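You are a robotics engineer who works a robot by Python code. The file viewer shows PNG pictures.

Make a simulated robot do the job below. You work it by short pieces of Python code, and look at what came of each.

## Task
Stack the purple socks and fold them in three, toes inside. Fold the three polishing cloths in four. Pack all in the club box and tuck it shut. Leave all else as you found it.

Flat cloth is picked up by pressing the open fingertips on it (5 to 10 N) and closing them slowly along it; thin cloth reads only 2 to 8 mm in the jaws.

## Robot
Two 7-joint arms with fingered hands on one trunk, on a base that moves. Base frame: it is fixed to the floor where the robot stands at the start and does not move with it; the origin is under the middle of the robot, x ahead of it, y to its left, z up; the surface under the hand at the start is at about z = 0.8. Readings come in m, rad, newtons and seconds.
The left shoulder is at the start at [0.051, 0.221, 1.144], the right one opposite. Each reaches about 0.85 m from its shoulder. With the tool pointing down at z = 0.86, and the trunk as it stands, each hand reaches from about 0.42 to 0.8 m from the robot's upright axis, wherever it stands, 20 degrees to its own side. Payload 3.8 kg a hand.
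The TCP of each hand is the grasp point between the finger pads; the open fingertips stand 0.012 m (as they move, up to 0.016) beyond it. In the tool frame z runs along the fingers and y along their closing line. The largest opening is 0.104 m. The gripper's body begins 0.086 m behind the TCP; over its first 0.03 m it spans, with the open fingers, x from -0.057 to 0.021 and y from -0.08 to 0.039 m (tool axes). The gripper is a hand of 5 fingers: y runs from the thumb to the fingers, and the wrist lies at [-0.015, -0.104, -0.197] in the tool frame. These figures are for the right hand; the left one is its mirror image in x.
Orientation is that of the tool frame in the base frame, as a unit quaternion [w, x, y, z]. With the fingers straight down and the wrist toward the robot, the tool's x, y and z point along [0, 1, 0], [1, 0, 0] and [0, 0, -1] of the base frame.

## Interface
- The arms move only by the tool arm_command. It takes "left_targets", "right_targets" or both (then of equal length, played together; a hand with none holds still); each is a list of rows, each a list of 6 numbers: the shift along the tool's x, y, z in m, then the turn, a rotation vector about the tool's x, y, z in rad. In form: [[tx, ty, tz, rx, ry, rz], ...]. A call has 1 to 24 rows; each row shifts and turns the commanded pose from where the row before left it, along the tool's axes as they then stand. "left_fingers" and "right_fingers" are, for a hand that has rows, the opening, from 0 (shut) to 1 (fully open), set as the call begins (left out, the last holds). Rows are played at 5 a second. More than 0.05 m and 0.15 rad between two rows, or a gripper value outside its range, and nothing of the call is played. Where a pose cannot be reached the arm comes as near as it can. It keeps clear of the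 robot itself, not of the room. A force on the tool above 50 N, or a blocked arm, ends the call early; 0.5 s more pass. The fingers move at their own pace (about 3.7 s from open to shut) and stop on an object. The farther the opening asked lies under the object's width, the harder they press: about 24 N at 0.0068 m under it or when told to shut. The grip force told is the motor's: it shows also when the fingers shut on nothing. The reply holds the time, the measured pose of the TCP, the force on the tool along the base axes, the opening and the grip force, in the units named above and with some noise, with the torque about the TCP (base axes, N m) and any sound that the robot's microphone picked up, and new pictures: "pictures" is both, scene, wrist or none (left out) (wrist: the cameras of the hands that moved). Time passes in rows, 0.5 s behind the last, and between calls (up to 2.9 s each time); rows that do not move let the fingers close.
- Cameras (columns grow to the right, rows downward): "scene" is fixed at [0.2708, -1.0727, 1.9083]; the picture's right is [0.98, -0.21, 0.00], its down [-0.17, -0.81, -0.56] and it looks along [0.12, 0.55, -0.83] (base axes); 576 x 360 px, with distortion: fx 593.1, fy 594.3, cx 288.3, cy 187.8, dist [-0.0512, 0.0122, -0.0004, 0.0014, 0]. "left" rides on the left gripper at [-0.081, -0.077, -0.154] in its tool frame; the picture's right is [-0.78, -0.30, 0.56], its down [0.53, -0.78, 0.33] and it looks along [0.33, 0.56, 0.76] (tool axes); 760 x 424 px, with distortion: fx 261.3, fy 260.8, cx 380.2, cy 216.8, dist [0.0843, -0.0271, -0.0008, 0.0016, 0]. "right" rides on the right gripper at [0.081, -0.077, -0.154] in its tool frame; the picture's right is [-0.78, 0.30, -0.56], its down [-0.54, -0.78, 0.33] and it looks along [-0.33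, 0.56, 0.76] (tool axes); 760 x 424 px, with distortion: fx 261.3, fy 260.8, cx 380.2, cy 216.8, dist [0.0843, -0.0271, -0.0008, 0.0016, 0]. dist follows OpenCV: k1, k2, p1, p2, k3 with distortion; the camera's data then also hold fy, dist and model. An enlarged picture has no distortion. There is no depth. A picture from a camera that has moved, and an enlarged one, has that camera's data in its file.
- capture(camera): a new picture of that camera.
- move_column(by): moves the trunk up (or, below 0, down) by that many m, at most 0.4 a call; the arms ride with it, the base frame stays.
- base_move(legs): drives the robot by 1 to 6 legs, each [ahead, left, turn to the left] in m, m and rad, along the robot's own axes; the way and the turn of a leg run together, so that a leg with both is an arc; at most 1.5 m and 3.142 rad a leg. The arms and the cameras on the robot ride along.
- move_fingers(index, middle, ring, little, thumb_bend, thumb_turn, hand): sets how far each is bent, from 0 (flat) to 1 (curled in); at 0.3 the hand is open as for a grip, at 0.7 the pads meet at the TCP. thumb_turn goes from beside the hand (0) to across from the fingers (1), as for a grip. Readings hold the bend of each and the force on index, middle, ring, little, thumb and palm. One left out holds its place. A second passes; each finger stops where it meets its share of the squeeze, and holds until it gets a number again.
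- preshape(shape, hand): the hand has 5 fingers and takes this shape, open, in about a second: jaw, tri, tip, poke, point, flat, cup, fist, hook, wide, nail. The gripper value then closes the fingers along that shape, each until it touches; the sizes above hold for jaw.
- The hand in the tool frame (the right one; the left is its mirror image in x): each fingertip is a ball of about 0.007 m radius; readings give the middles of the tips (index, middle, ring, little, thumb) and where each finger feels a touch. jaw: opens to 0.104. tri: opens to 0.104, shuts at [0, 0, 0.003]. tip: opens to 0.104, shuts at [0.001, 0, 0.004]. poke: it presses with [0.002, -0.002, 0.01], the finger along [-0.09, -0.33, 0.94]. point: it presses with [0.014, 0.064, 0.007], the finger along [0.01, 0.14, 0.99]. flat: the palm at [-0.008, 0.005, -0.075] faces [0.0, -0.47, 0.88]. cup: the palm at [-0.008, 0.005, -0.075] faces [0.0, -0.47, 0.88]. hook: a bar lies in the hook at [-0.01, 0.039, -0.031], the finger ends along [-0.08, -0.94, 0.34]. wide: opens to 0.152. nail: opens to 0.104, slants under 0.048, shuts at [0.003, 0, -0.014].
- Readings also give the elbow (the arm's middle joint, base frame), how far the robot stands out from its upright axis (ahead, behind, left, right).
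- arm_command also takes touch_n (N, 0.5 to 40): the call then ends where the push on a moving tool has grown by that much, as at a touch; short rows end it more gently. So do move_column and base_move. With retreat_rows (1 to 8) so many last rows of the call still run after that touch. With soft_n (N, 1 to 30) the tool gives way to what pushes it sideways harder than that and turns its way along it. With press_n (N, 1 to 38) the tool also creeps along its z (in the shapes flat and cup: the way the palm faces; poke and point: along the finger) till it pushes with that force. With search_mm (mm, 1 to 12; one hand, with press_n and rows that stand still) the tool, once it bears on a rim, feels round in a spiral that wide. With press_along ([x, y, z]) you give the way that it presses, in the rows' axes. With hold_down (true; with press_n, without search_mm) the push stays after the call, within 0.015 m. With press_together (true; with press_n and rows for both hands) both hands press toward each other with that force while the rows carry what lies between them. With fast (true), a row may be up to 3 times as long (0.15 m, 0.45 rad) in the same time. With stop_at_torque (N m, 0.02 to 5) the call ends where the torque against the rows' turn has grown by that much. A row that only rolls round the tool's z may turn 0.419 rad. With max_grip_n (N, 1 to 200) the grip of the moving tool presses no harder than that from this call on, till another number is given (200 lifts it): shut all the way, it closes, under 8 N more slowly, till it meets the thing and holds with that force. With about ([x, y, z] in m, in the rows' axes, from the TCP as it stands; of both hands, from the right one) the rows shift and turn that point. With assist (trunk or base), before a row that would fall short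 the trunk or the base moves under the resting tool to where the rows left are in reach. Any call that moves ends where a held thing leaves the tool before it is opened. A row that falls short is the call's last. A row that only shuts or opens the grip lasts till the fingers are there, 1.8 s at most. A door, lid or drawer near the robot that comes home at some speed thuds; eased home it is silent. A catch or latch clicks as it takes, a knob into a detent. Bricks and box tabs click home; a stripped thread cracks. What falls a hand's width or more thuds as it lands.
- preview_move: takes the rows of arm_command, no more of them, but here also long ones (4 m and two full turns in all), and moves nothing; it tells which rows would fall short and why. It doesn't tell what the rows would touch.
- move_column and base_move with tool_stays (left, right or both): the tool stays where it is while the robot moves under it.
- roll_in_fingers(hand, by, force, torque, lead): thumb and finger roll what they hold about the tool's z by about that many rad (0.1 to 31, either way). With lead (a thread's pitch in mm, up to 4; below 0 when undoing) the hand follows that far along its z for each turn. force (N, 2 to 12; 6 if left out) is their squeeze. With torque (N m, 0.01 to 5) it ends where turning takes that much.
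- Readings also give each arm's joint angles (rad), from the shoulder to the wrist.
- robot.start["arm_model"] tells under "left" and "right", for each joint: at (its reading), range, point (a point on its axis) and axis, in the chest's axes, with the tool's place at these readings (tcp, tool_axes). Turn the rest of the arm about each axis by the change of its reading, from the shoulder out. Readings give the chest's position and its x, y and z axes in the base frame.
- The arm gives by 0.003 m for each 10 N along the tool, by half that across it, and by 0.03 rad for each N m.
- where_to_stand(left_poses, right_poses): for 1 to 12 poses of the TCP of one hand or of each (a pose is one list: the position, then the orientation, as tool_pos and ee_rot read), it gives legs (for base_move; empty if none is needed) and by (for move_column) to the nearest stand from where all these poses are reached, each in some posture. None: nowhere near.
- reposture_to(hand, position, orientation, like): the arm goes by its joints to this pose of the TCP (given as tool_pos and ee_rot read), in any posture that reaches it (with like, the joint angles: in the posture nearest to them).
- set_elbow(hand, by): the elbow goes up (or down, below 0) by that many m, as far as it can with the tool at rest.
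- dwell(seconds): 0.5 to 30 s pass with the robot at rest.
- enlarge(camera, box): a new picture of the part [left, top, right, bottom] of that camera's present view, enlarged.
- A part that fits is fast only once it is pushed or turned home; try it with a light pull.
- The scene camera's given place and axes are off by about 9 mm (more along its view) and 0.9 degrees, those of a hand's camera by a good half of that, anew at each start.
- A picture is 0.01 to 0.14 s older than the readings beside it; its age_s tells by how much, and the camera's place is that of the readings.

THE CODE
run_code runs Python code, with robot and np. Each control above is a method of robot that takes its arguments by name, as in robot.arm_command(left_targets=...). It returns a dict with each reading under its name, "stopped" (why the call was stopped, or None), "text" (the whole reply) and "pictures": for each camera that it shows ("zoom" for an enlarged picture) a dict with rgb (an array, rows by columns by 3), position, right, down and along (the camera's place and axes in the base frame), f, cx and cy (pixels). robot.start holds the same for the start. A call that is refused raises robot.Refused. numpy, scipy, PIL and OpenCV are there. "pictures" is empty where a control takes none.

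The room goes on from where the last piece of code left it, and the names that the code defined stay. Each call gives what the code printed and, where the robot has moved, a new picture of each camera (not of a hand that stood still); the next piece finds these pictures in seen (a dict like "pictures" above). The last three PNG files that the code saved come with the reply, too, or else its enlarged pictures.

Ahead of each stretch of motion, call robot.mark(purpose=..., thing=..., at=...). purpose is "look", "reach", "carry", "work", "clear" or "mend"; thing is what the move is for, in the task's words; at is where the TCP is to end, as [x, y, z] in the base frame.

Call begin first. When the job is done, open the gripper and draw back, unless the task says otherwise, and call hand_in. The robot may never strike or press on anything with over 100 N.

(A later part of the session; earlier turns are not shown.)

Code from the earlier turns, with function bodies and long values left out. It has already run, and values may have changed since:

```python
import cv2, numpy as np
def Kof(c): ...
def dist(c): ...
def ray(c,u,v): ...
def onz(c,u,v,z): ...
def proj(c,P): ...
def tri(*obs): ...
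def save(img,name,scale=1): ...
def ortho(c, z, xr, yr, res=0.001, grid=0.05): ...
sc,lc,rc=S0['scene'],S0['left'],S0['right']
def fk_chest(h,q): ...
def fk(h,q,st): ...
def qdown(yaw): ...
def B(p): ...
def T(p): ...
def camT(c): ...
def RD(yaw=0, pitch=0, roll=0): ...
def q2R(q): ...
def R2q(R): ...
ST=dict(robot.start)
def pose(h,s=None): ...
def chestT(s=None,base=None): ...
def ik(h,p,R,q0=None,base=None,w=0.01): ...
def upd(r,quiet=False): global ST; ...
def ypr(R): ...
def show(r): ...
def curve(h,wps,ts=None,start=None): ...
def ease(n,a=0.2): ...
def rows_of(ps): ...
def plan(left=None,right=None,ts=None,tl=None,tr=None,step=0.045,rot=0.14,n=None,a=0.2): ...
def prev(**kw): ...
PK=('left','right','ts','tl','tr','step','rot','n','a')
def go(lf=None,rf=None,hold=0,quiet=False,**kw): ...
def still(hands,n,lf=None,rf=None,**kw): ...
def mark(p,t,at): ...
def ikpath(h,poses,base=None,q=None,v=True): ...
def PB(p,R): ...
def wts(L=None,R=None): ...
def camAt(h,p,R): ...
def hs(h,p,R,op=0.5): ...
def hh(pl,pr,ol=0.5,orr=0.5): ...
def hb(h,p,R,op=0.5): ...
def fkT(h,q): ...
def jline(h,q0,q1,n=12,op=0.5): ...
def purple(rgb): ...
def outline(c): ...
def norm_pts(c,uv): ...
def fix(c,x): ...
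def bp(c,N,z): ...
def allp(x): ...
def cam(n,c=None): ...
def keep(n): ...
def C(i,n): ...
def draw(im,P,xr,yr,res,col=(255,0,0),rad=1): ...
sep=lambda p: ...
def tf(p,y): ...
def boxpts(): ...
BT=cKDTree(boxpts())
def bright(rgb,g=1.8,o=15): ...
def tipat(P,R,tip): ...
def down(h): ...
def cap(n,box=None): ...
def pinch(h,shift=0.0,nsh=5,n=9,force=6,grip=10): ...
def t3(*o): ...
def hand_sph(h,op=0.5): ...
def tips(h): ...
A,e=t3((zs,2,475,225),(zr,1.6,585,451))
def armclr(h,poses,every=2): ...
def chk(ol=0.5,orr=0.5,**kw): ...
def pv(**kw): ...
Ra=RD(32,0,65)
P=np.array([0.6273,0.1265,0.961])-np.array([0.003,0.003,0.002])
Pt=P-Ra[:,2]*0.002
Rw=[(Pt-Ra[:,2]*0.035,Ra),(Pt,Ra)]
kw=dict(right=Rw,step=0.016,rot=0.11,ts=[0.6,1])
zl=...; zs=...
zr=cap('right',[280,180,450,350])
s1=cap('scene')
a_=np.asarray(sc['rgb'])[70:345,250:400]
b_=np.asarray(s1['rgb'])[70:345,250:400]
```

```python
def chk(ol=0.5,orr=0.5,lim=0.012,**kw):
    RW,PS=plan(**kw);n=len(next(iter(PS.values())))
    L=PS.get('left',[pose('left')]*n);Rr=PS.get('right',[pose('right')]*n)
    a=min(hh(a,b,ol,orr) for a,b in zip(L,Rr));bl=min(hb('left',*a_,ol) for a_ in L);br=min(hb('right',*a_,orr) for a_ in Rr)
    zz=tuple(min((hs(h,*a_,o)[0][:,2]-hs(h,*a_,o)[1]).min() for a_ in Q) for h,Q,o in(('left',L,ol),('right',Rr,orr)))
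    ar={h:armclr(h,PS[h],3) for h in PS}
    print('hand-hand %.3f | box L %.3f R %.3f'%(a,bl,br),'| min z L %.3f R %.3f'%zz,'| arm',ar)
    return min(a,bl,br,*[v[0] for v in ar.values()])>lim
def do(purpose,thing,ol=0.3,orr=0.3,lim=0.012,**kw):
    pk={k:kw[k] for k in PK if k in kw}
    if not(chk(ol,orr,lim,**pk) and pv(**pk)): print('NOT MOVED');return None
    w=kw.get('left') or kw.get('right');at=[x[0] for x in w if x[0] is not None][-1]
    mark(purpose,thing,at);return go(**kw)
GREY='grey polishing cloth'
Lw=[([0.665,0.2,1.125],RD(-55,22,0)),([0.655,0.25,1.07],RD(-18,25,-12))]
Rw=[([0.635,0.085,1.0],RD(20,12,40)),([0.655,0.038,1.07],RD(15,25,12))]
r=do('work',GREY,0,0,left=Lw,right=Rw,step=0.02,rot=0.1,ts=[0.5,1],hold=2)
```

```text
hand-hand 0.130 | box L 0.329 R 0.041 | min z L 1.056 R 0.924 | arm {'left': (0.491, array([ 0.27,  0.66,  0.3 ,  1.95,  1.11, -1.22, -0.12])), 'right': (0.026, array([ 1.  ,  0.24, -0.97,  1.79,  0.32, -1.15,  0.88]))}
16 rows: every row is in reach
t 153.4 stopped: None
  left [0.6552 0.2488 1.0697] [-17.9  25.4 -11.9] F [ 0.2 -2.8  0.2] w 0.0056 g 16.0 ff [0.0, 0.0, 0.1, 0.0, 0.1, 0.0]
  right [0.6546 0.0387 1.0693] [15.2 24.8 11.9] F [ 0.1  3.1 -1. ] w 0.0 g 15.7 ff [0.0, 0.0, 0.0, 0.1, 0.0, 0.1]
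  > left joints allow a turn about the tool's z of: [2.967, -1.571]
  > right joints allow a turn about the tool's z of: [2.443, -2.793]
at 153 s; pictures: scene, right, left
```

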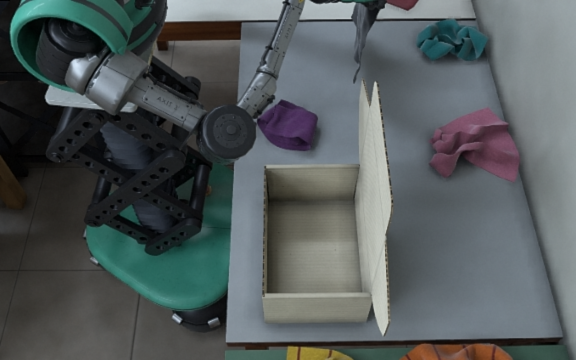

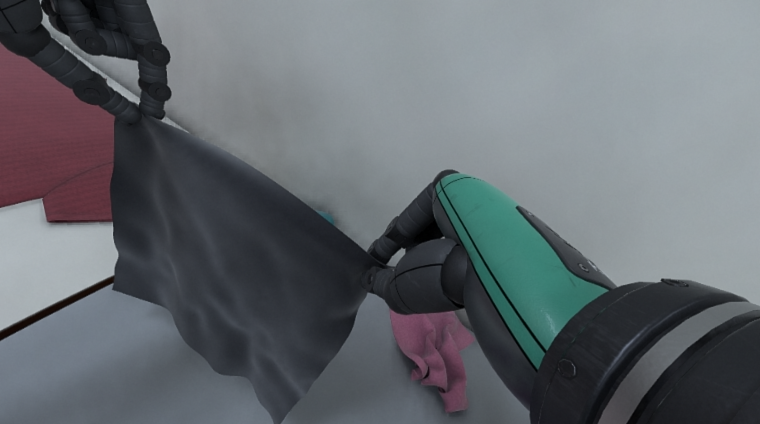

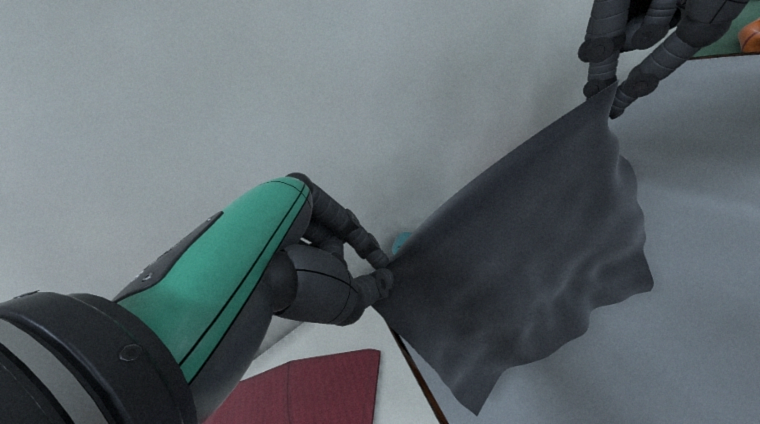

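```python
l0=cap('left');r0=cap('right')
print('BL',tri((l0,477,415),(r0,113,289)),'BR',tri((l0,653,289),(r0,277,425)))
print('BR scene',tri((l0,653,289),(cap('scene'),354.5,82)))
print(tips('left'),tips('right'))
a=cap('left',[540,30,700,190]);b=cap('right',[60,50,220,190])
save(np.hstack([bright(a['rgb'],2.6,15)[:,150:620],bright(b['rgb'],2.8,10)[:,130:630]]),'a.png',1.4)
```

```text
BL (array([0.637 , 0.2574, 0.8545]), [0.0011, 0.0011]) BR (array([0.6277, 0.0302, 0.8502]), [0.0021, 0.0021])
BR scene (array([0.632 , 0.0247, 0.8412]), [0.0031, 0.0031])
[[0.6618 0.2451 1.0699]
 [0.65   0.2508 1.0645]] [[0.6578 0.0427 1.0677]
 [0.6522 0.0342 1.0636]]
at 154 s; pictures: a.png
```

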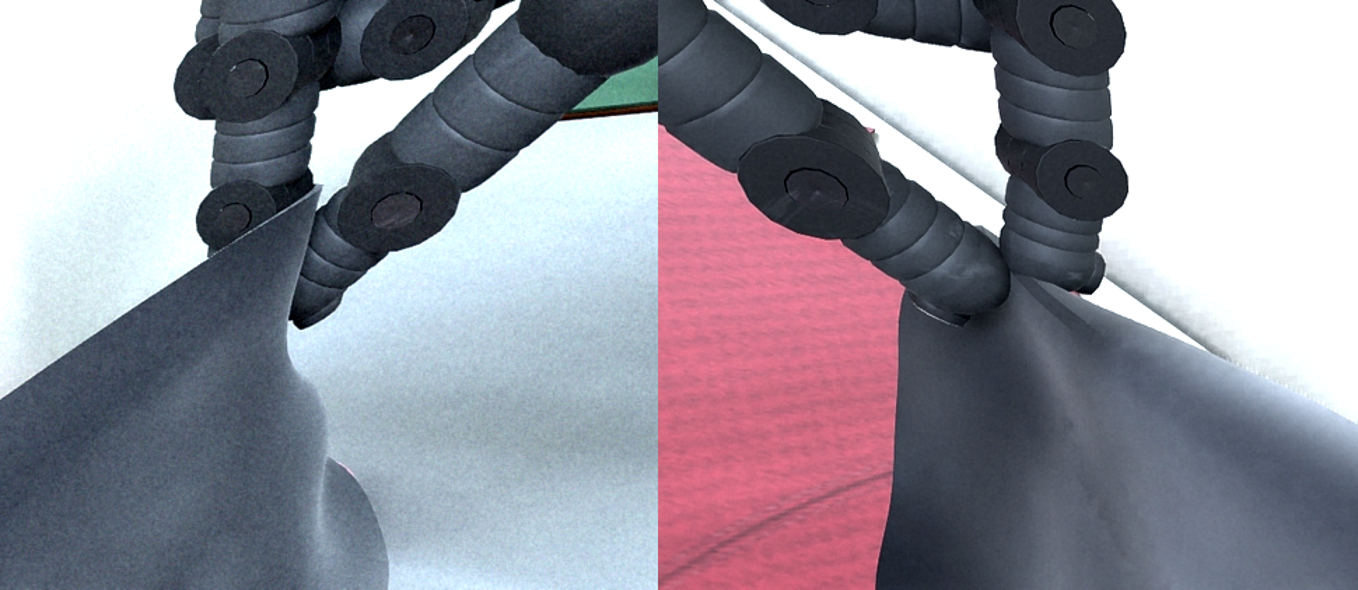

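```python
RLh=RD(-18,25,-12);RRh=RD(12,25,8)
def both(uz,vl,vr,Rl=None,Rr=None):
    return dict(left=[([u,vl,z],Rl) for u,z in uz],right=[([u,vr,z],Rr) for u,z in uz])
kw=both([(0.675,1.022),(0.725,0.98),(0.778,0.93),(0.79,0.905)],0.247,0.041,RLh,RRh)
r=do('work',GREY,0,0,step=0.016,**kw)
zs=cap('scene',[330,10,450,110]);save(bright(zs['rgb'],2.2,10),'a.png',2)
```

```text
hand-hand 0.129 | box L 0.398 R 0.097 | min z L 0.891 R 0.891 | arm {'left': (0.482, array([ 0.6 ,  0.5 , -0.02,  1.14,  1.19, -0.84, -0.64])), 'right': (0.063, array([ 1.11, -0.04, -1.21,  0.85,  0.2 , -0.54,  0.99]))}
18 rows: every row is in reach
t 158.1 stopped: None
  left [0.7901 0.2475 0.905 ] [-18.2  24.6 -11.8] F [ 0.3 -0.5 -0.1] w 0.0032 g 7.0 ff [0.1, 0.0, 0.0, 0.0, 0.0, 0.0]
  right [0.7904 0.0399 0.9059] [12.  25.   7.9] F [ 0.1  0.8 -0.5] w 0.0 g 16.0 ff [0.0, 0.0, 0.0, 0.0, 0.0, 0.0]
  > left joints allow a turn about the tool's z of: [0.698, -2.443]
  > right joints allow a turn about the tool's z of: [0.873, -0.349]
at 158 s; pictures: scene, right, left, a.png
```

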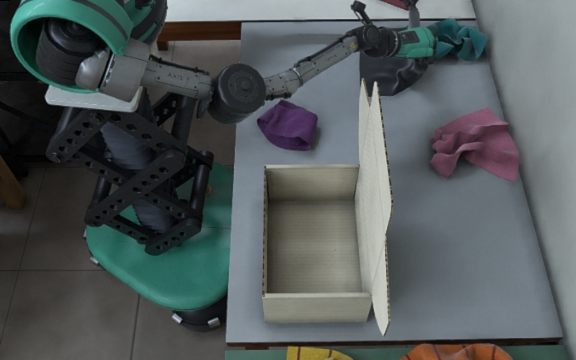

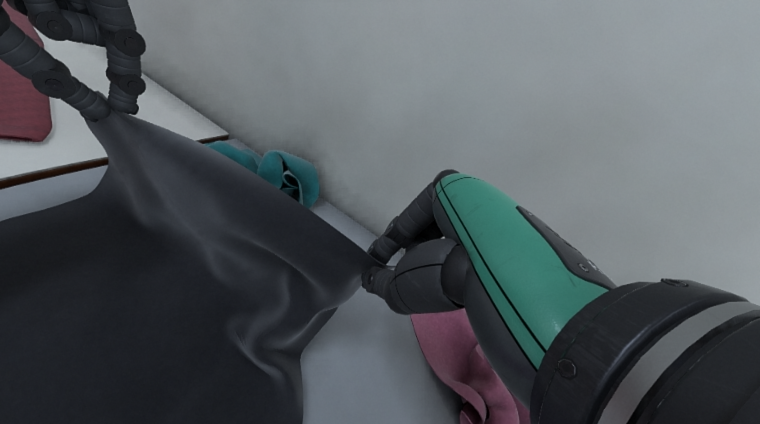

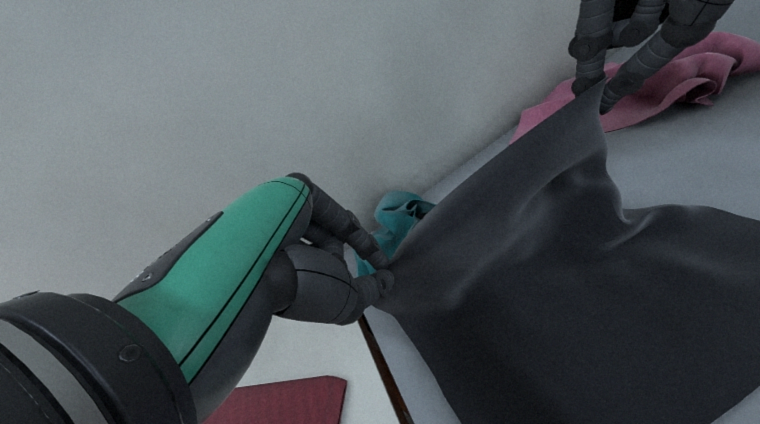

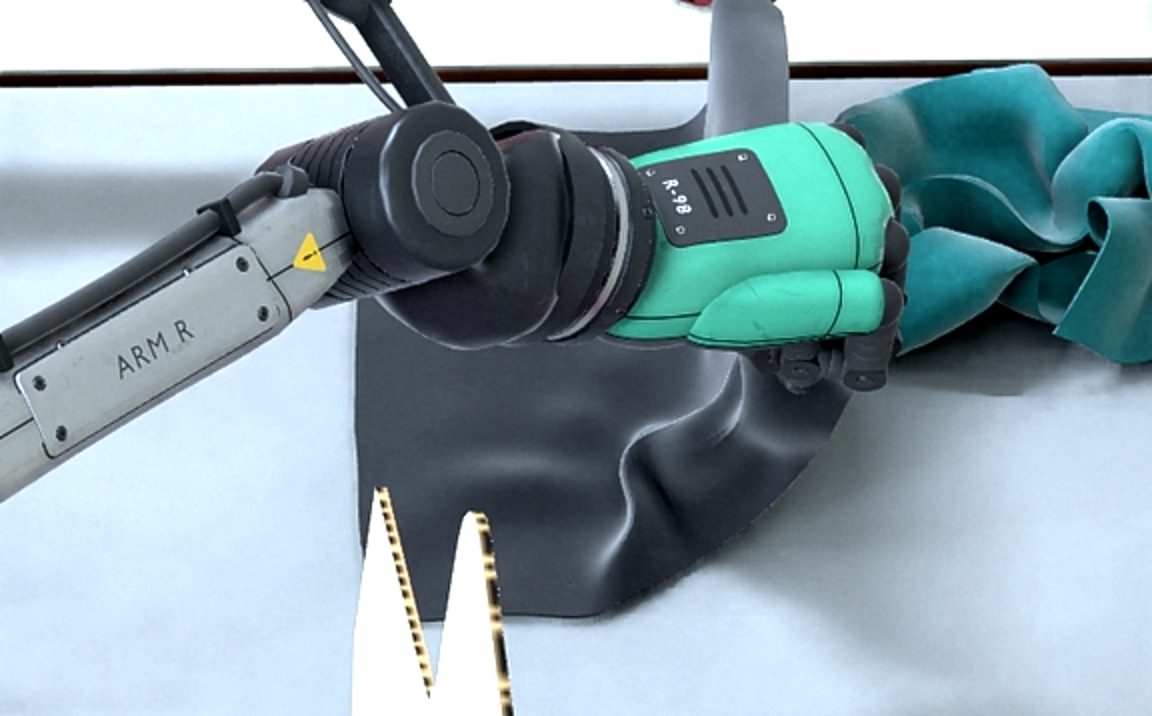

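```python
for u,v in((357,320),(356,450),(362,560),(430,619),(590,616),(620,131)): print(onz(zs,u/2,v/2,0.8))
kw=both([(0.75,0.895),(0.71,0.873),(0.682,0.85)],0.2465,0.0415,RD(-18,32,-10),RD(12,32,8))
r=do('work',GREY,0,0,step=0.014,**kw)
zs=cap('scene',[330,10,450,110]);save(bright(zs['rgb'],2.2,10),'a.png',2)
l0=cap('left');r0=cap('right')
xr,yr=(0.58,0.82),(-0.03,0.31)
save(np.hstack([bright(ortho(k,0.801,xr,yr,0.0005),2.2,10) for k in (l0,r0)]),'c.png')
```

```text
[0.6614 0.1652 0.8   ]
[0.6563 0.0987 0.8   ]
[0.6546 0.0448 0.8   ]
[0.6764 0.0165 0.8   ]
[0.7326 0.0173 0.8   ]
[0.7696 0.2668 0.8   ]
hand-hand 0.129 | box L 0.397 R 0.096 | min z L 0.836 R 0.836 | arm {'left': (0.483, array([ 0.06,  0.47,  0.16,  1.56,  1.34, -0.66, -0.8 ])), 'right': (0.062, array([ 0.75,  0.17, -1.21,  1.36, -0.38, -0.68,  1.34]))}
12 rows: every row is in reach
t 160.9 stopped: None
  left [0.6826 0.2472 0.8495] [-18.1  32.1 -10. ] F [ 0.1 -0.4 -0.1] w 0.0016 g 6.7 ff [0.1, 0.1, 0.0, 0.0, 0.1, 0.1]
  right [0.6818 0.0419 0.85  ] [11.8 32.1  8.4] F [ 0.2  1.  -0.5] w 0.0 g 15.6 ff [0.0, 0.0, 0.1, 0.0, 0.0, 0.0]
  > left joints allow a turn about the tool's z of: [2.618, -1.222]
  > right joints allow a turn about the tool's z of: [1.047, -2.269]
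at 161 s; pictures: scene, right, left, a.png, c.png
```

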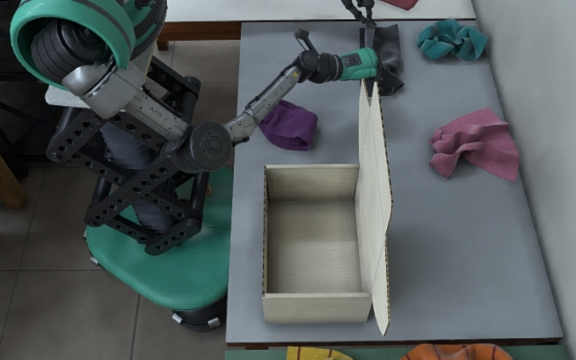

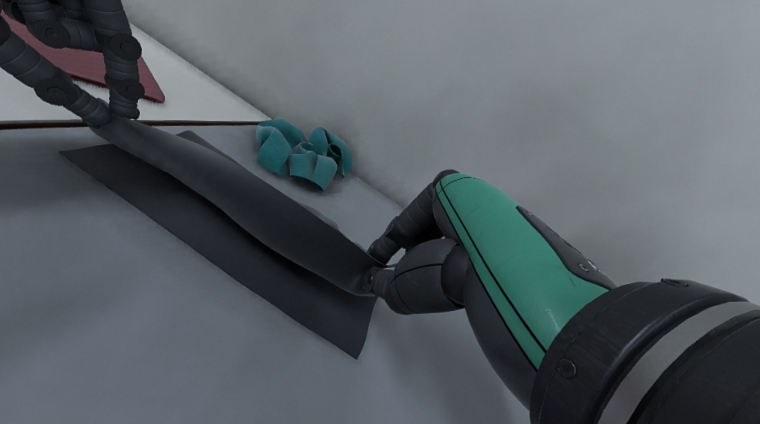

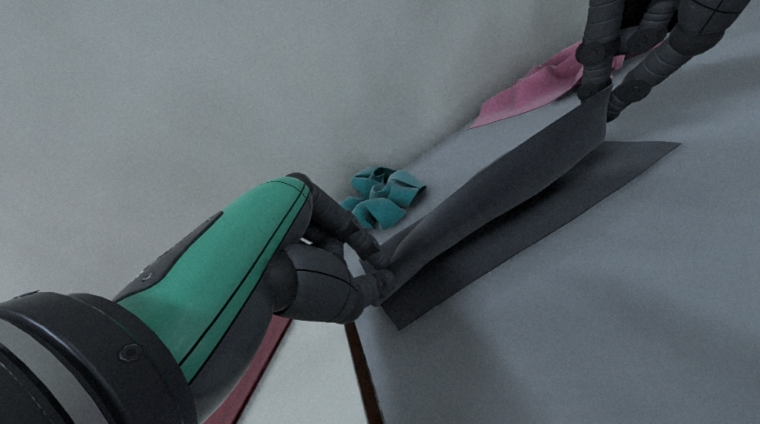

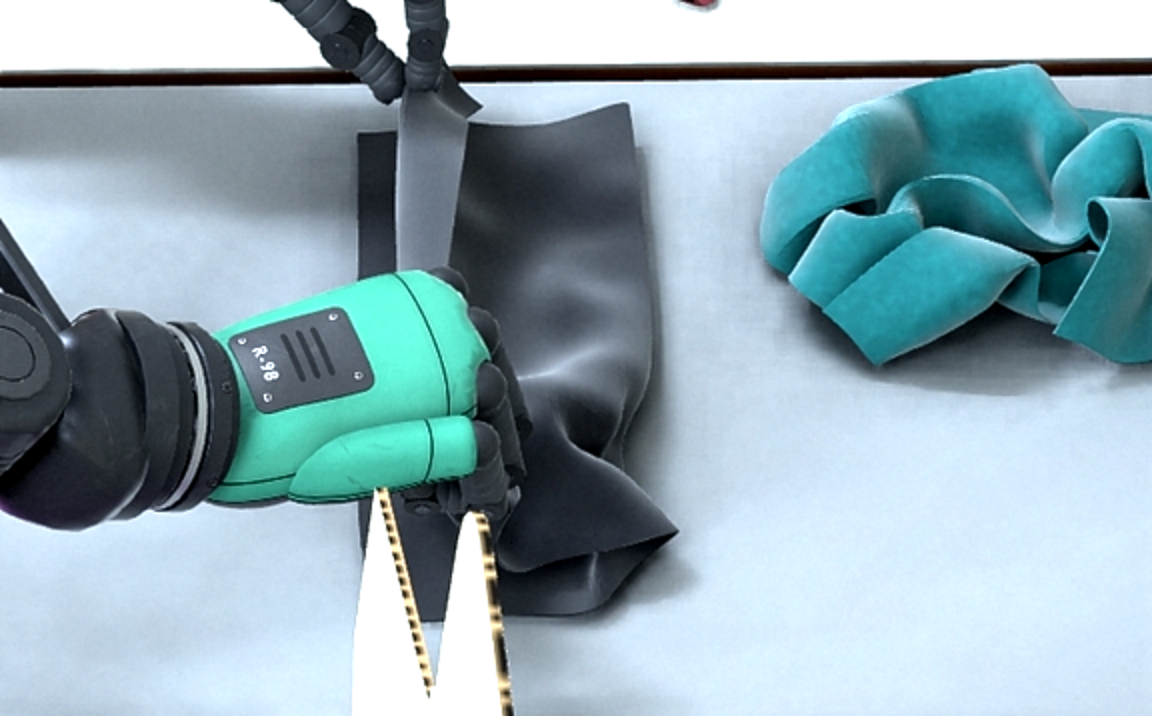

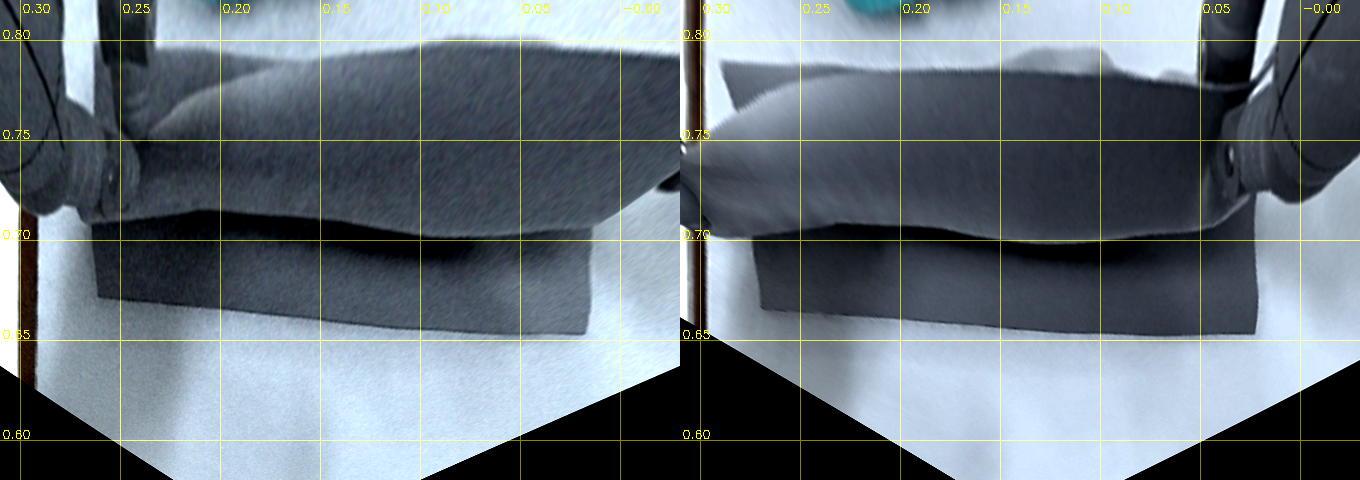

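```python
Lw=[([0.681,0.246,0.828],RD(-18,40,-8))];Rw=[([0.667,0.040,0.828],RD(6,40,8))]
r=do('work',GREY,0,0,left=Lw,right=Rw,step=0.01,quiet=True)
mark('clear',GREY,Lw[0][0])
p,R=pose('left')
r=go(left=[(p+[-0.004,0.002,0.008],R)],lf=0.3,n=6)
zs=cap('scene',[330,10,450,110]);save(bright(zs['rgb'],2.2,10),'a.png',2)
```

```text
hand-hand 0.112 | box L 0.413 R 0.136 | min z L 0.813 R 0.813 | arm {'left': (0.501, array([ 0.05,  0.33,  0.25,  1.48,  1.56, -0.63, -1.21])), 'right': (0.07, array([ 0.65,  0.14, -1.24,  1.3 , -0.81, -0.76,  1.67]))}
3 rows: every row is in reach
t 164.1 stopped: None
  left [0.6769 0.2475 0.8358] [-17.7  39.9  -8.4] F [ 0.1  0.2 -0.5] w 0.0338 g 0.0 ff [0.0, 0.0, 0.1, 0.0, 0.1, 0.0]
  right [0.6668 0.0395 0.8276] [ 5.8 39.9  8. ] F [-0.2  0.3 -0.3] w 0.0 g 16.1 ff [0.0, 0.1, 0.1, 0.0, 0.0, 0.0]
  > left joints allow a turn about the tool's z of: [2.618, -0.873]
at 164 s; pictures: scene, right, left, a.png
```

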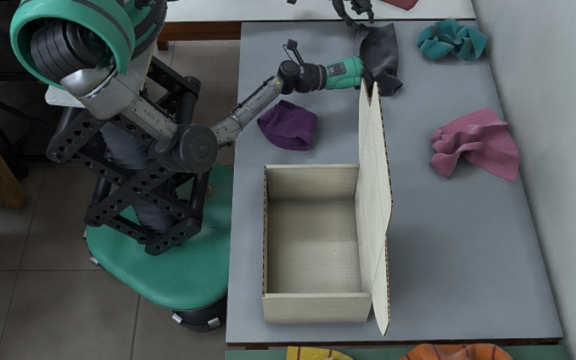

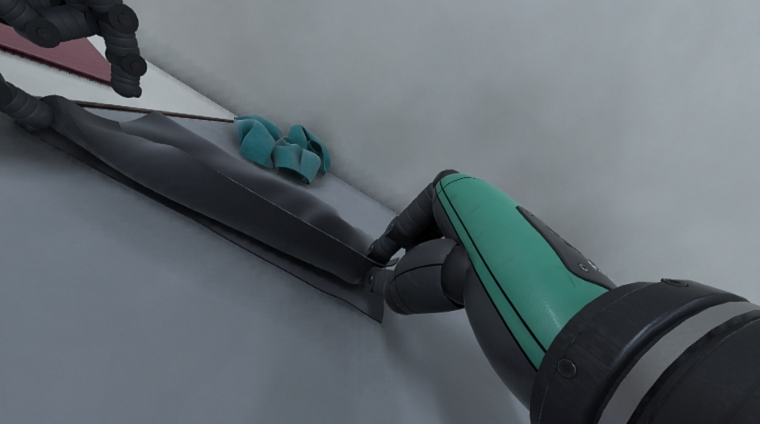

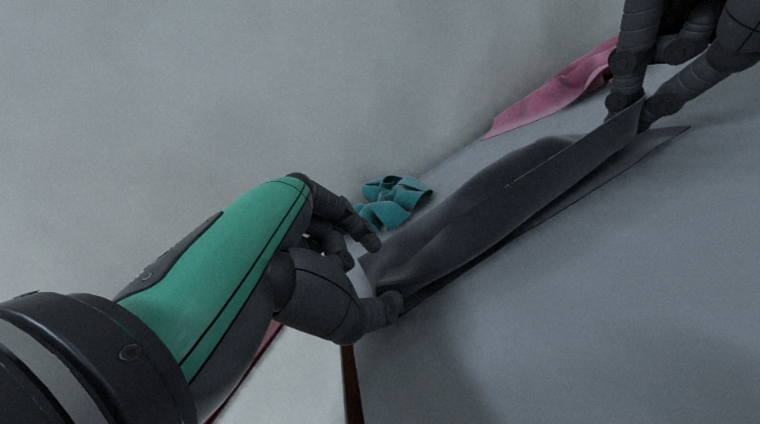

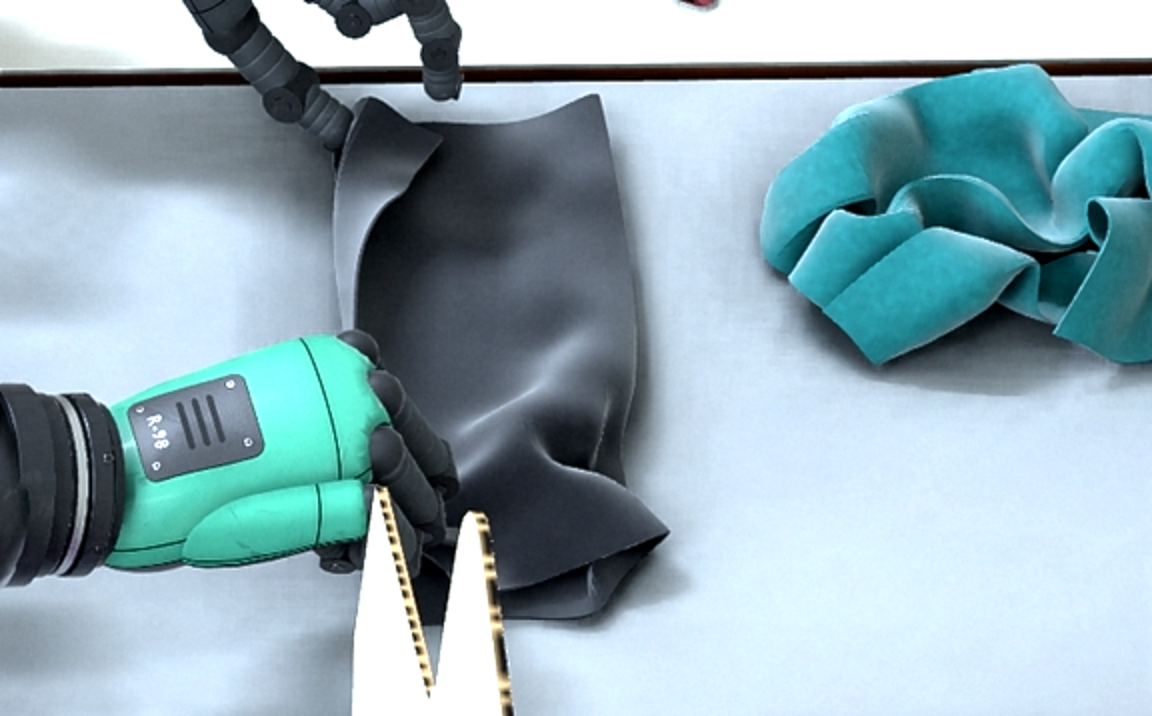

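```python
pl,Rl=pose('left');pr,Rr=pose('right')
Lw=[(pl+[-0.002,0.003,0.012],RD(-16,28,-6)),([0.69,0.247,0.862],RD(-10,-5,-3))]
Rw=[(pr+[-0.006,0,0.005],RD(6,42,8)),([0.635,0.03,0.865],RD(8,35,8))]
r=do('clear',GREY,0.3,0.25,left=Lw,right=Rw,rf=0.25,n=9,ts=[0.45,1],rot=0.145)
zs=cap('scene',[330,10,450,110]);save(bright(zs['rgb'],2.2,10),'a.png',2)
```

```text
hand-hand 0.111 | box L 0.337 R 0.144 | min z L 0.811 R 0.804 | arm {'left': (0.423, array([ 0.47,  0.43, -0.01,  1.49,  0.53, -1.34, -0.09])), 'right': (0.082, array([ 0.63,  0.26, -1.21,  1.59, -0.53, -0.85,  1.4 ]))}
11 rows: every row is in reach
t 167.0 stopped: None
  left [0.6896 0.2475 0.8624] [-10.   -5.   -2.7] F [ 0.1  0.  -0.4] w 0.0336 g 0.0 ff [0.0, 0.0, 0.0, 0.0, 0.1, 0.0]
  right [0.6353 0.0303 0.8647] [ 8.2 35.1  7.6] F [ 0.2  0.2 -0.3] w 0.028 g 0.1 ff [0.0, 0.0, 0.0, 0.0, 0.0, 0.0]
  > left joints allow a turn about the tool's z of: [1.396, -2.269]
  > right joints allow a turn about the tool's z of: [0.873, -3.491]
at 167 s; pictures: scene, right, left, a.png
```

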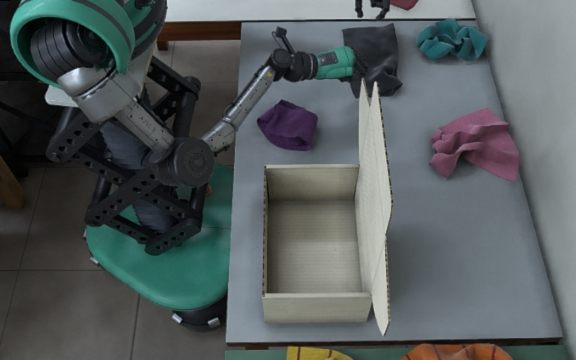

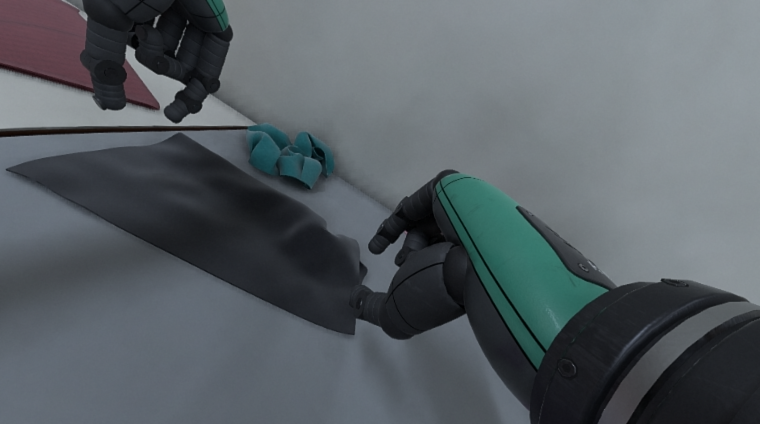

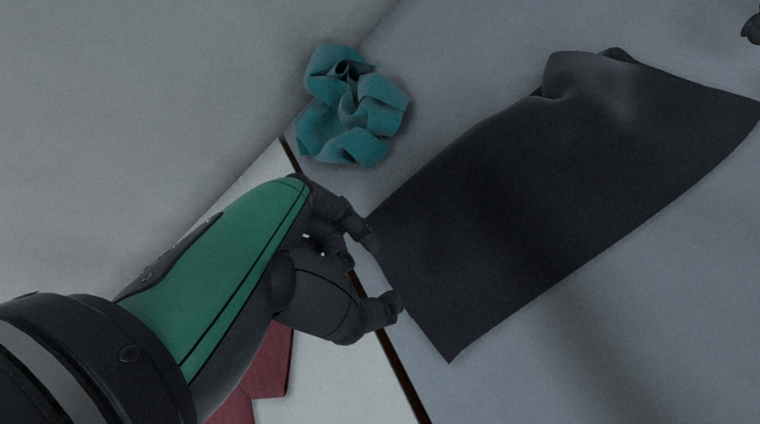

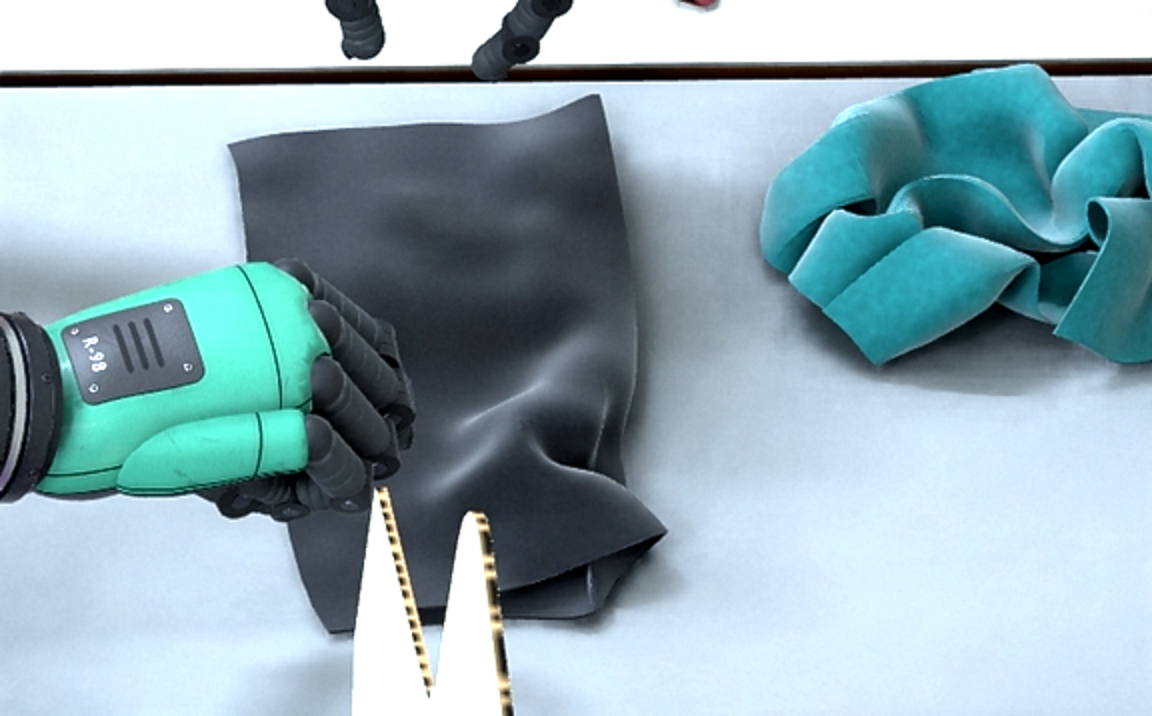

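```python
l0=cap('left');r0=cap('right')
print('top L',onz(zs,114,72.5,0.802),onz(l0,450,363,0.802),onz(r0,5,170,0.802))
print('top R',onz(zs,165,316,0.802),onz(r0,354,335,0.802))
print('fold L',tri((zs,299,47.5),(r0,180,133),(l0,368,218)))
print('fold R peak',tri((zs,334,266),(l0,553,53)),'fold R low',onz(zs,300,306,0.802))
xr,yr=(0.58,0.82),(-0.03,0.31)
save(np.hstack([bright(ortho(k,0.803,xr,yr,0.0005),2.4,10) for k in (l0,zs)]),'c.png')
a=cap('right',[280,220,400,350]);save(bright(a['rgb'],2.8,10),'a.png',1.3)
```

```text
top L [0.6185 0.2584 0.802 ] [0.6174 0.2593 0.802 ] [0.6151 0.2619 0.802 ]
top R [0.6406 0.0089 0.802 ] [0.639  0.0144 0.802 ]
fold L (array([0.7518, 0.2569, 0.8221]), [0.0059, 0.0108, 0.0102])
fold R peak (array([0.759 , 0.0428, 0.8137]), [0.0019, 0.0019]) fold R low [0.7359 0.0173 0.802 ]
at 167 s; pictures: c.png, a.png
```

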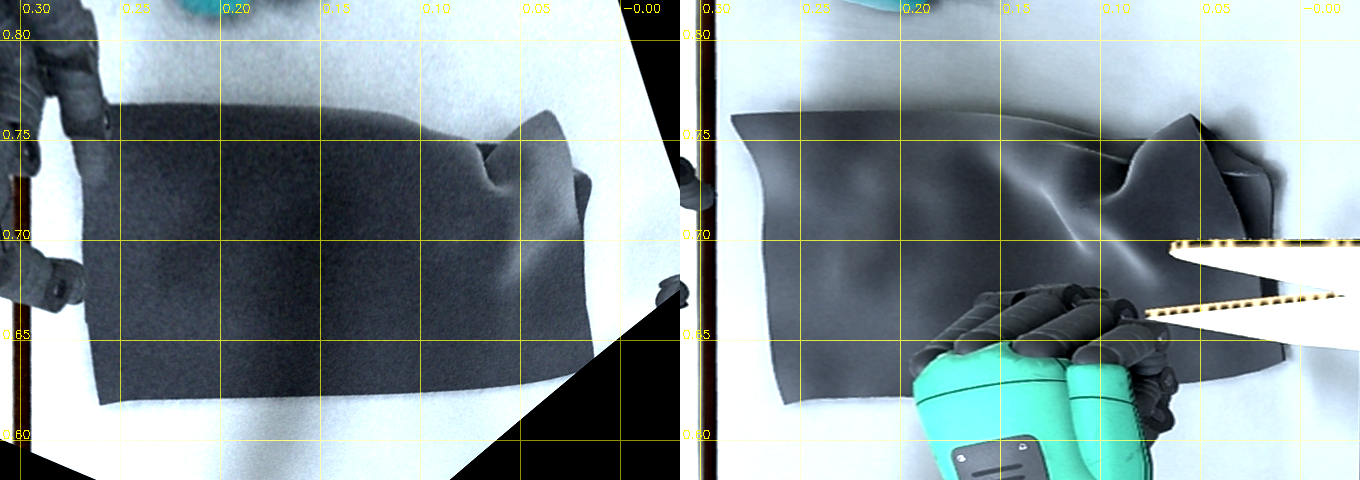

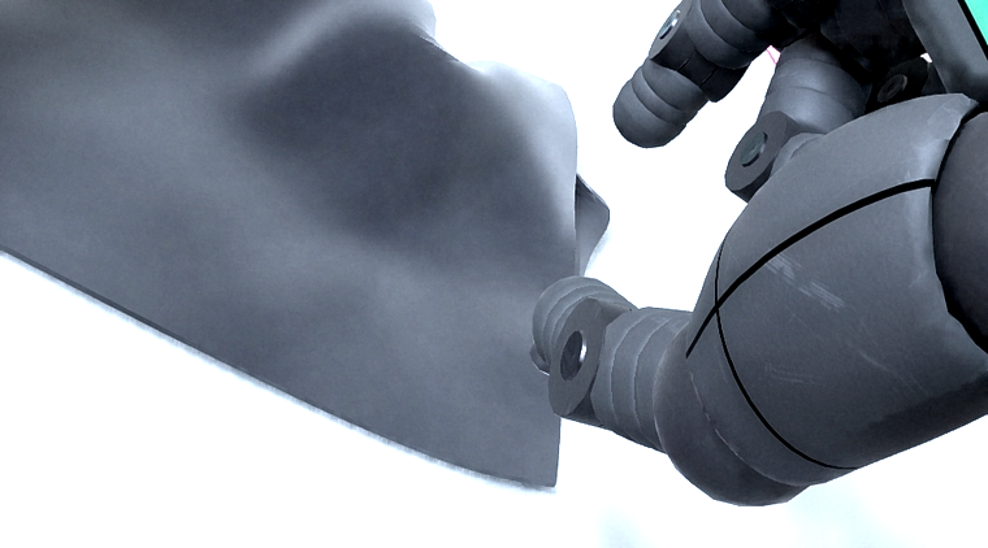

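```python
GLp=np.array([0.627,0.232]);GRp=np.array([0.641,0.047])
RL_=RD(-88,0,25);RR_=RD(98,0,-25)
print(RR_@np.array([-0.015,-0.104,-0.197]),RL_@np.array([0.015,-0.104,-0.197]))
Lw=[([0.635,0.235,0.845],RD(-80,0,22)),([*GLp,0.8165],RL_)]
Rw=[([0.64,0.045,0.845],RD(88,3,-20)),([*GRp,0.8165],RR_)]
kw=dict(left=Lw,right=Rw,ts=[0.8,1],step=0.02)
print(chk(0.22,0.22,**kw),pv(**kw))
a=ikpath('right',[([*GRp,0.8165],RR_),([0.775,0.047,0.91],RD(85,0,-45)),([0.66,0.047,0.825],RD(90,0,-30))])
a=ikpath('left',[([*GLp,0.8165],RL_),([0.78,0.235,0.91],RD(-85,0,45)),([0.67,0.235,0.825],RD(-90,0,30))])
```

```text
[-0.0545 -0.1127  0.1849] [-0.0732  0.1015  0.1849]
hand-hand 0.102 | box L 0.337 R 0.070 | min z L 0.805 R 0.805 | arm {'left': (0.423, array([ 0.21,  0.68, -0.08,  1.55,  1.3 , -1.18, -1.65])), 'right': (0.055, array([ 1.23,  0.17, -1.64,  1.12,  1.61, -0.57, -1.16]))}
20 rows: every row is in reach
True True
right [0.641  0.047  0.8165] [ 98.  -0. -25.] err 0.0000 0.000 [ 1.53  0.07 -2.15  1.12 -0.79  0.3   1.71] elb [ 0.4  -0.28  1.18] wr [ 0.59 -0.07  1.  ]
right [0.775 0.047 0.91 ] [ 85.  -0. -45.] err 0.0000 0.000 [ 1.68 -0.15 -2.37  0.85 -0.72  0.06  1.88] elb [ 0.4  -0.22  1.21] wr [ 0.64 -0.05  1.06]
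right [0.66  0.047 0.825] [ 90.  -0. -30.] err 0.0000 0.000 [ 1.67 -0.04 -2.38  1.17 -0.69  0.05  1.9 ] elb [ 0.4  -0.25  1.21] wr [ 0.57 -0.06  1.  ]
left [0.627  0.232  0.8165] [-88.  -0.  25.] err 0.0000 0.000 [ 0.2   0.57  0.02  1.55  1.21 -1.27 -1.68] elb [0.22 0.34 0.98] wr [0.55 0.33 1.  ]
left [0.78  0.235 0.91 ] [-85.  -0.  45.] err 0.0000 0.000 [ 0.6   0.48 -0.05  1.24  1.14 -1.09 -1.89] elb [0.32 0.3  1.01] wr [0.64 0.33 1.06]
left [0.67  0.235 0.825] [-90.  -0.  30.] err 0.0000 0.000 [ 0.33  0.55 -0.01  1.41  1.22 -1.24 -1.82] elb [0.26 0.33 0.99] wr [0.58 0.34 1.  ]
at 167 s; pictures: scene
```

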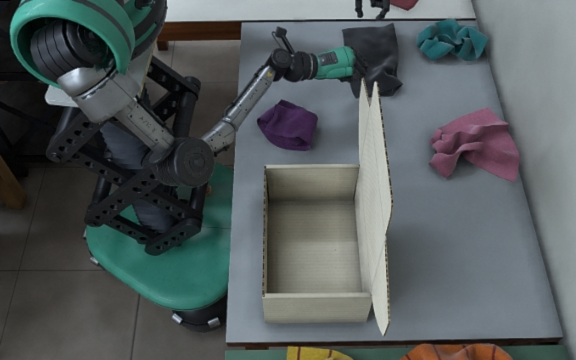

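```python
RL_=RD(-88,1.5,25);RR_=RD(98,1.5,-25)
Lw=[([0.635,0.235,0.845],RD(-80,0,22)),([*GLp,0.8155],RL_)]
Rw=[([0.64,0.045,0.845],RD(88,3,-20)),([*GRp,0.8155],RR_)]
r=do('mend',GREY,0.22,0.22,left=Lw,right=Rw,ts=[0.8,1],step=0.02,lf=0.22,rf=0.22)
print(down('left'),down('right'))
r=still(['left','right'],4,press_n=6)
print(tips('left'),tips('right'))
a=cap('left',[300,190,480,360]);b=cap('right',[280,190,460,360])
save(np.hstack([bright(a['rgb'],2.6,15)[:,130:630],bright(b['rgb'],2.8,10)[:,130:630]]),'a.png',1.4)
```

```text
hand-hand 0.103 | box L 0.337 R 0.068 | min z L 0.804 R 0.804 | arm {'left': (0.423, array([ 0.21,  0.67, -0.07,  1.53,  1.33, -1.18, -1.68])), 'right': (0.053, array([ 1.18,  0.18, -1.56,  1.11,  1.58, -0.59, -1.2 ]))}
20 rows: every row is in reach
t 171.4 stopped: None
  left [0.6269 0.2314 0.8163] [-88.    1.6  25.4] F [-0.9  0.3  2.9] w 0.0224 g 0.1 ff [0.0, 0.1, 0.0, 0.0, 3.2, 0.0]
  right [0.6407 0.047  0.816 ] [ 98.2   1.6 -24.9] F [ 0.4  0.2 -0.3] w 0.0244 g 0.0 ff [0.0, 0.0, 0.0, 0.1, 0.1, 0.0]
  > left joints allow a turn about the tool's z of: [2.967, -1.571]
  > right joints allow a turn about the tool's z of: [0.175, -0.873]
[-0.4290370583861473, -0.028657177654286513, 0.9028321929906199] [0.42106947038380477, -0.028570400201560493, 0.9065783106511123]
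t 172.7 stopped: None
  left [0.6269 0.2313 0.8159] [-88.    1.6  25.6] F [-0.3  0.5  4.4] w 0.0226 g 0.0 ff [0.0, 0.0, 0.0, 0.0, 4.3, 0.1]
  right [0.6438 0.0476 0.8109] [ 98.    1.5 -25. ] F [-2.  -0.6  6.7] w 0.0236 g 0.0 ff [0.0, 0.0, 0.0, 0.0, 3.1, 0.0]
  > left joints allow a turn about the tool's z of: [2.967, -1.571]
  > right joints allow a turn about the tool's z of: [0.175, -0.698]
[[0.6295 0.2136 0.8128]
 [0.6288 0.2498 0.8131]] [[0.6431 0.0656 0.8078]
 [0.648  0.0296 0.8081]]
at 173 s; pictures: scene, right, left, a.png
```

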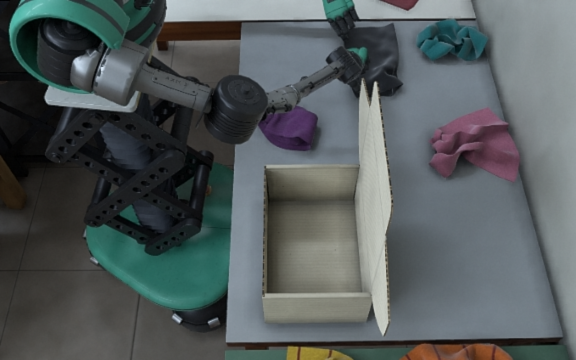

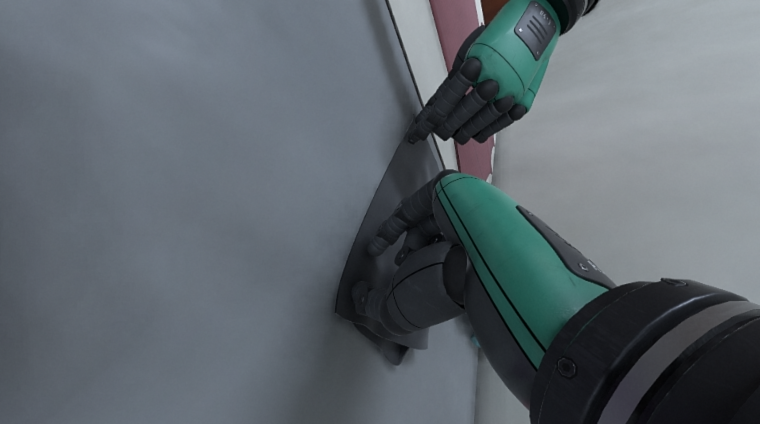

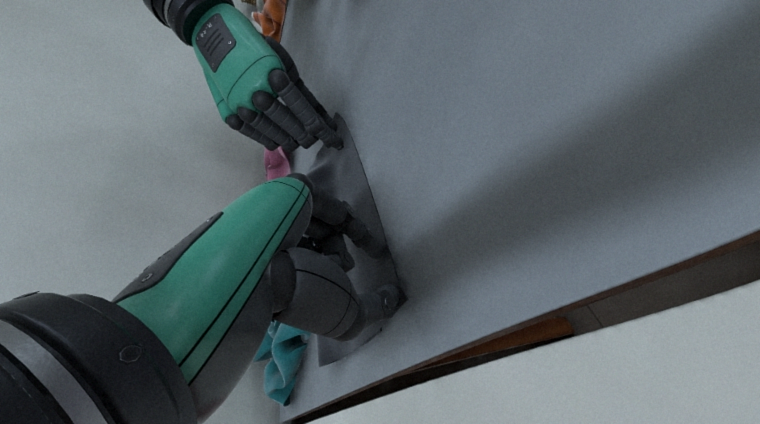

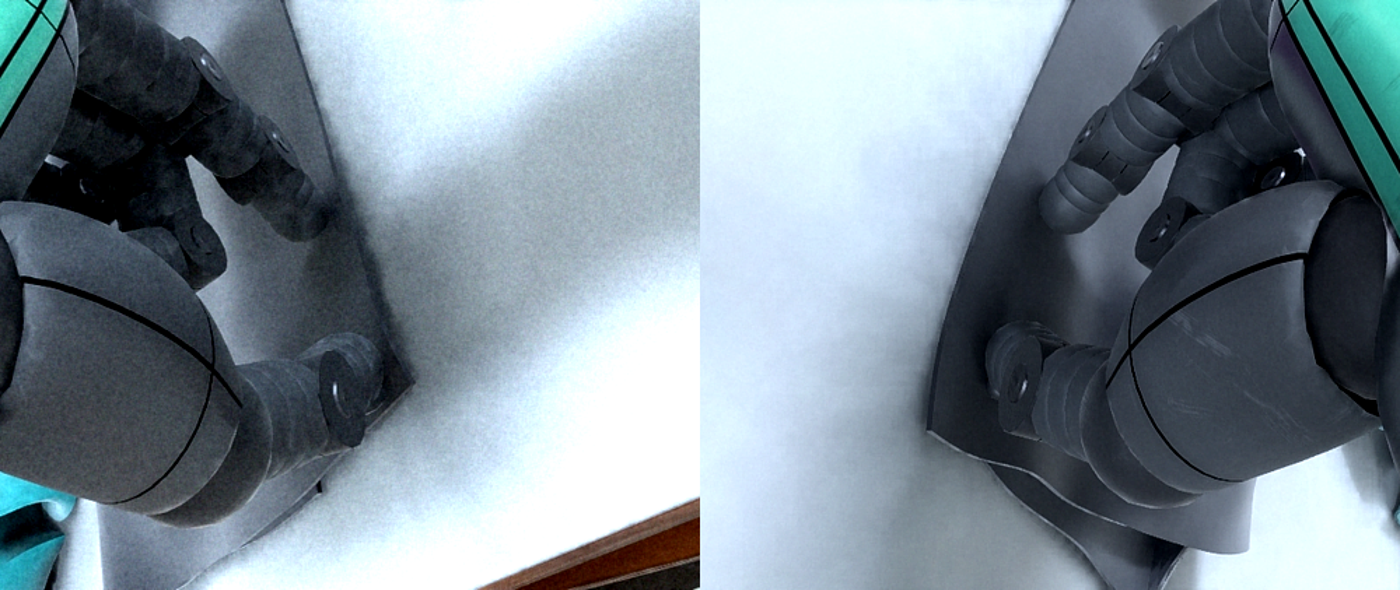

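```python
pl,_=pose('left');pr,_=pose('right')
mark('mend',GREY,pl)
r=go(left=[(pl+[0,0,-0.001],RD(-88,-0.7,25))],right=[(pr+[-0.002,0,0],RD(98,0,-25))],n=2,press_n=8)
r=still(['left','right'],6,lf=0,rf=0,press_n=8,max_grip_n=16)
print(ST['left_fingertips'][::4],ST['right_fingertips'][::4])
a=cap('left',[300,190,480,360]);b=cap('right',[280,190,460,360])
save(np.hstack([bright(a['rgb'],2.6,15)[:,130:630],bright(b['rgb'],2.8,10)[:,130:630]]),'a.png',1.4)
```

```text
t 173.6 stopped: None
  left [0.6275 0.2307 0.8159] [-88.2  -0.4  25.3] F [-1.4  0.3  8.5] w 0.0224 g 0.2 ff [1.2, 0.0, 0.0, 0.0, 7.0, 0.0]
  right [0.643  0.0485 0.8102] [ 98.    0.4 -25.3] F [1.  0.5 5.7] w 0.0244 g 0.0 ff [1.3, 0.0, 0.1, 0.0, 1.5, 0.0]
  > left joints allow a turn about the tool's z of: [2.967, -1.571]
  > right joints allow a turn about the tool's z of: [0.175, -0.698]
t 176.7 stopped: None
  left [0.627  0.2288 0.816 ] [-88.2  -0.1  25. ] F [-1.3 -2.4  8.6] w 0.0 g 15.9 ff [0.1, 0.0, 0.0, 0.0, 0.1, 0.0]
  right [0.6431 0.05   0.8106] [ 98.1   0.9 -25.2] F [-0.6  2.3  7.4] w 0.0 g 15.4 ff [0.1, 0.0, 0.0, 0.0, 0.0, 0.0]
  > left joints allow a turn about the tool's z of: [2.967, -1.571]
  > right joints allow a turn about the tool's z of: [0.175, -0.698]
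[[-0.0019, 0.005, 0.0051], [0.0025, -0.0027, 0.0029]] [[0.0016, 0.0026, 0.0047], [-0.005, -0.0029, 0.0025]]
at 177 s; pictures: scene, right, left, a.png
```

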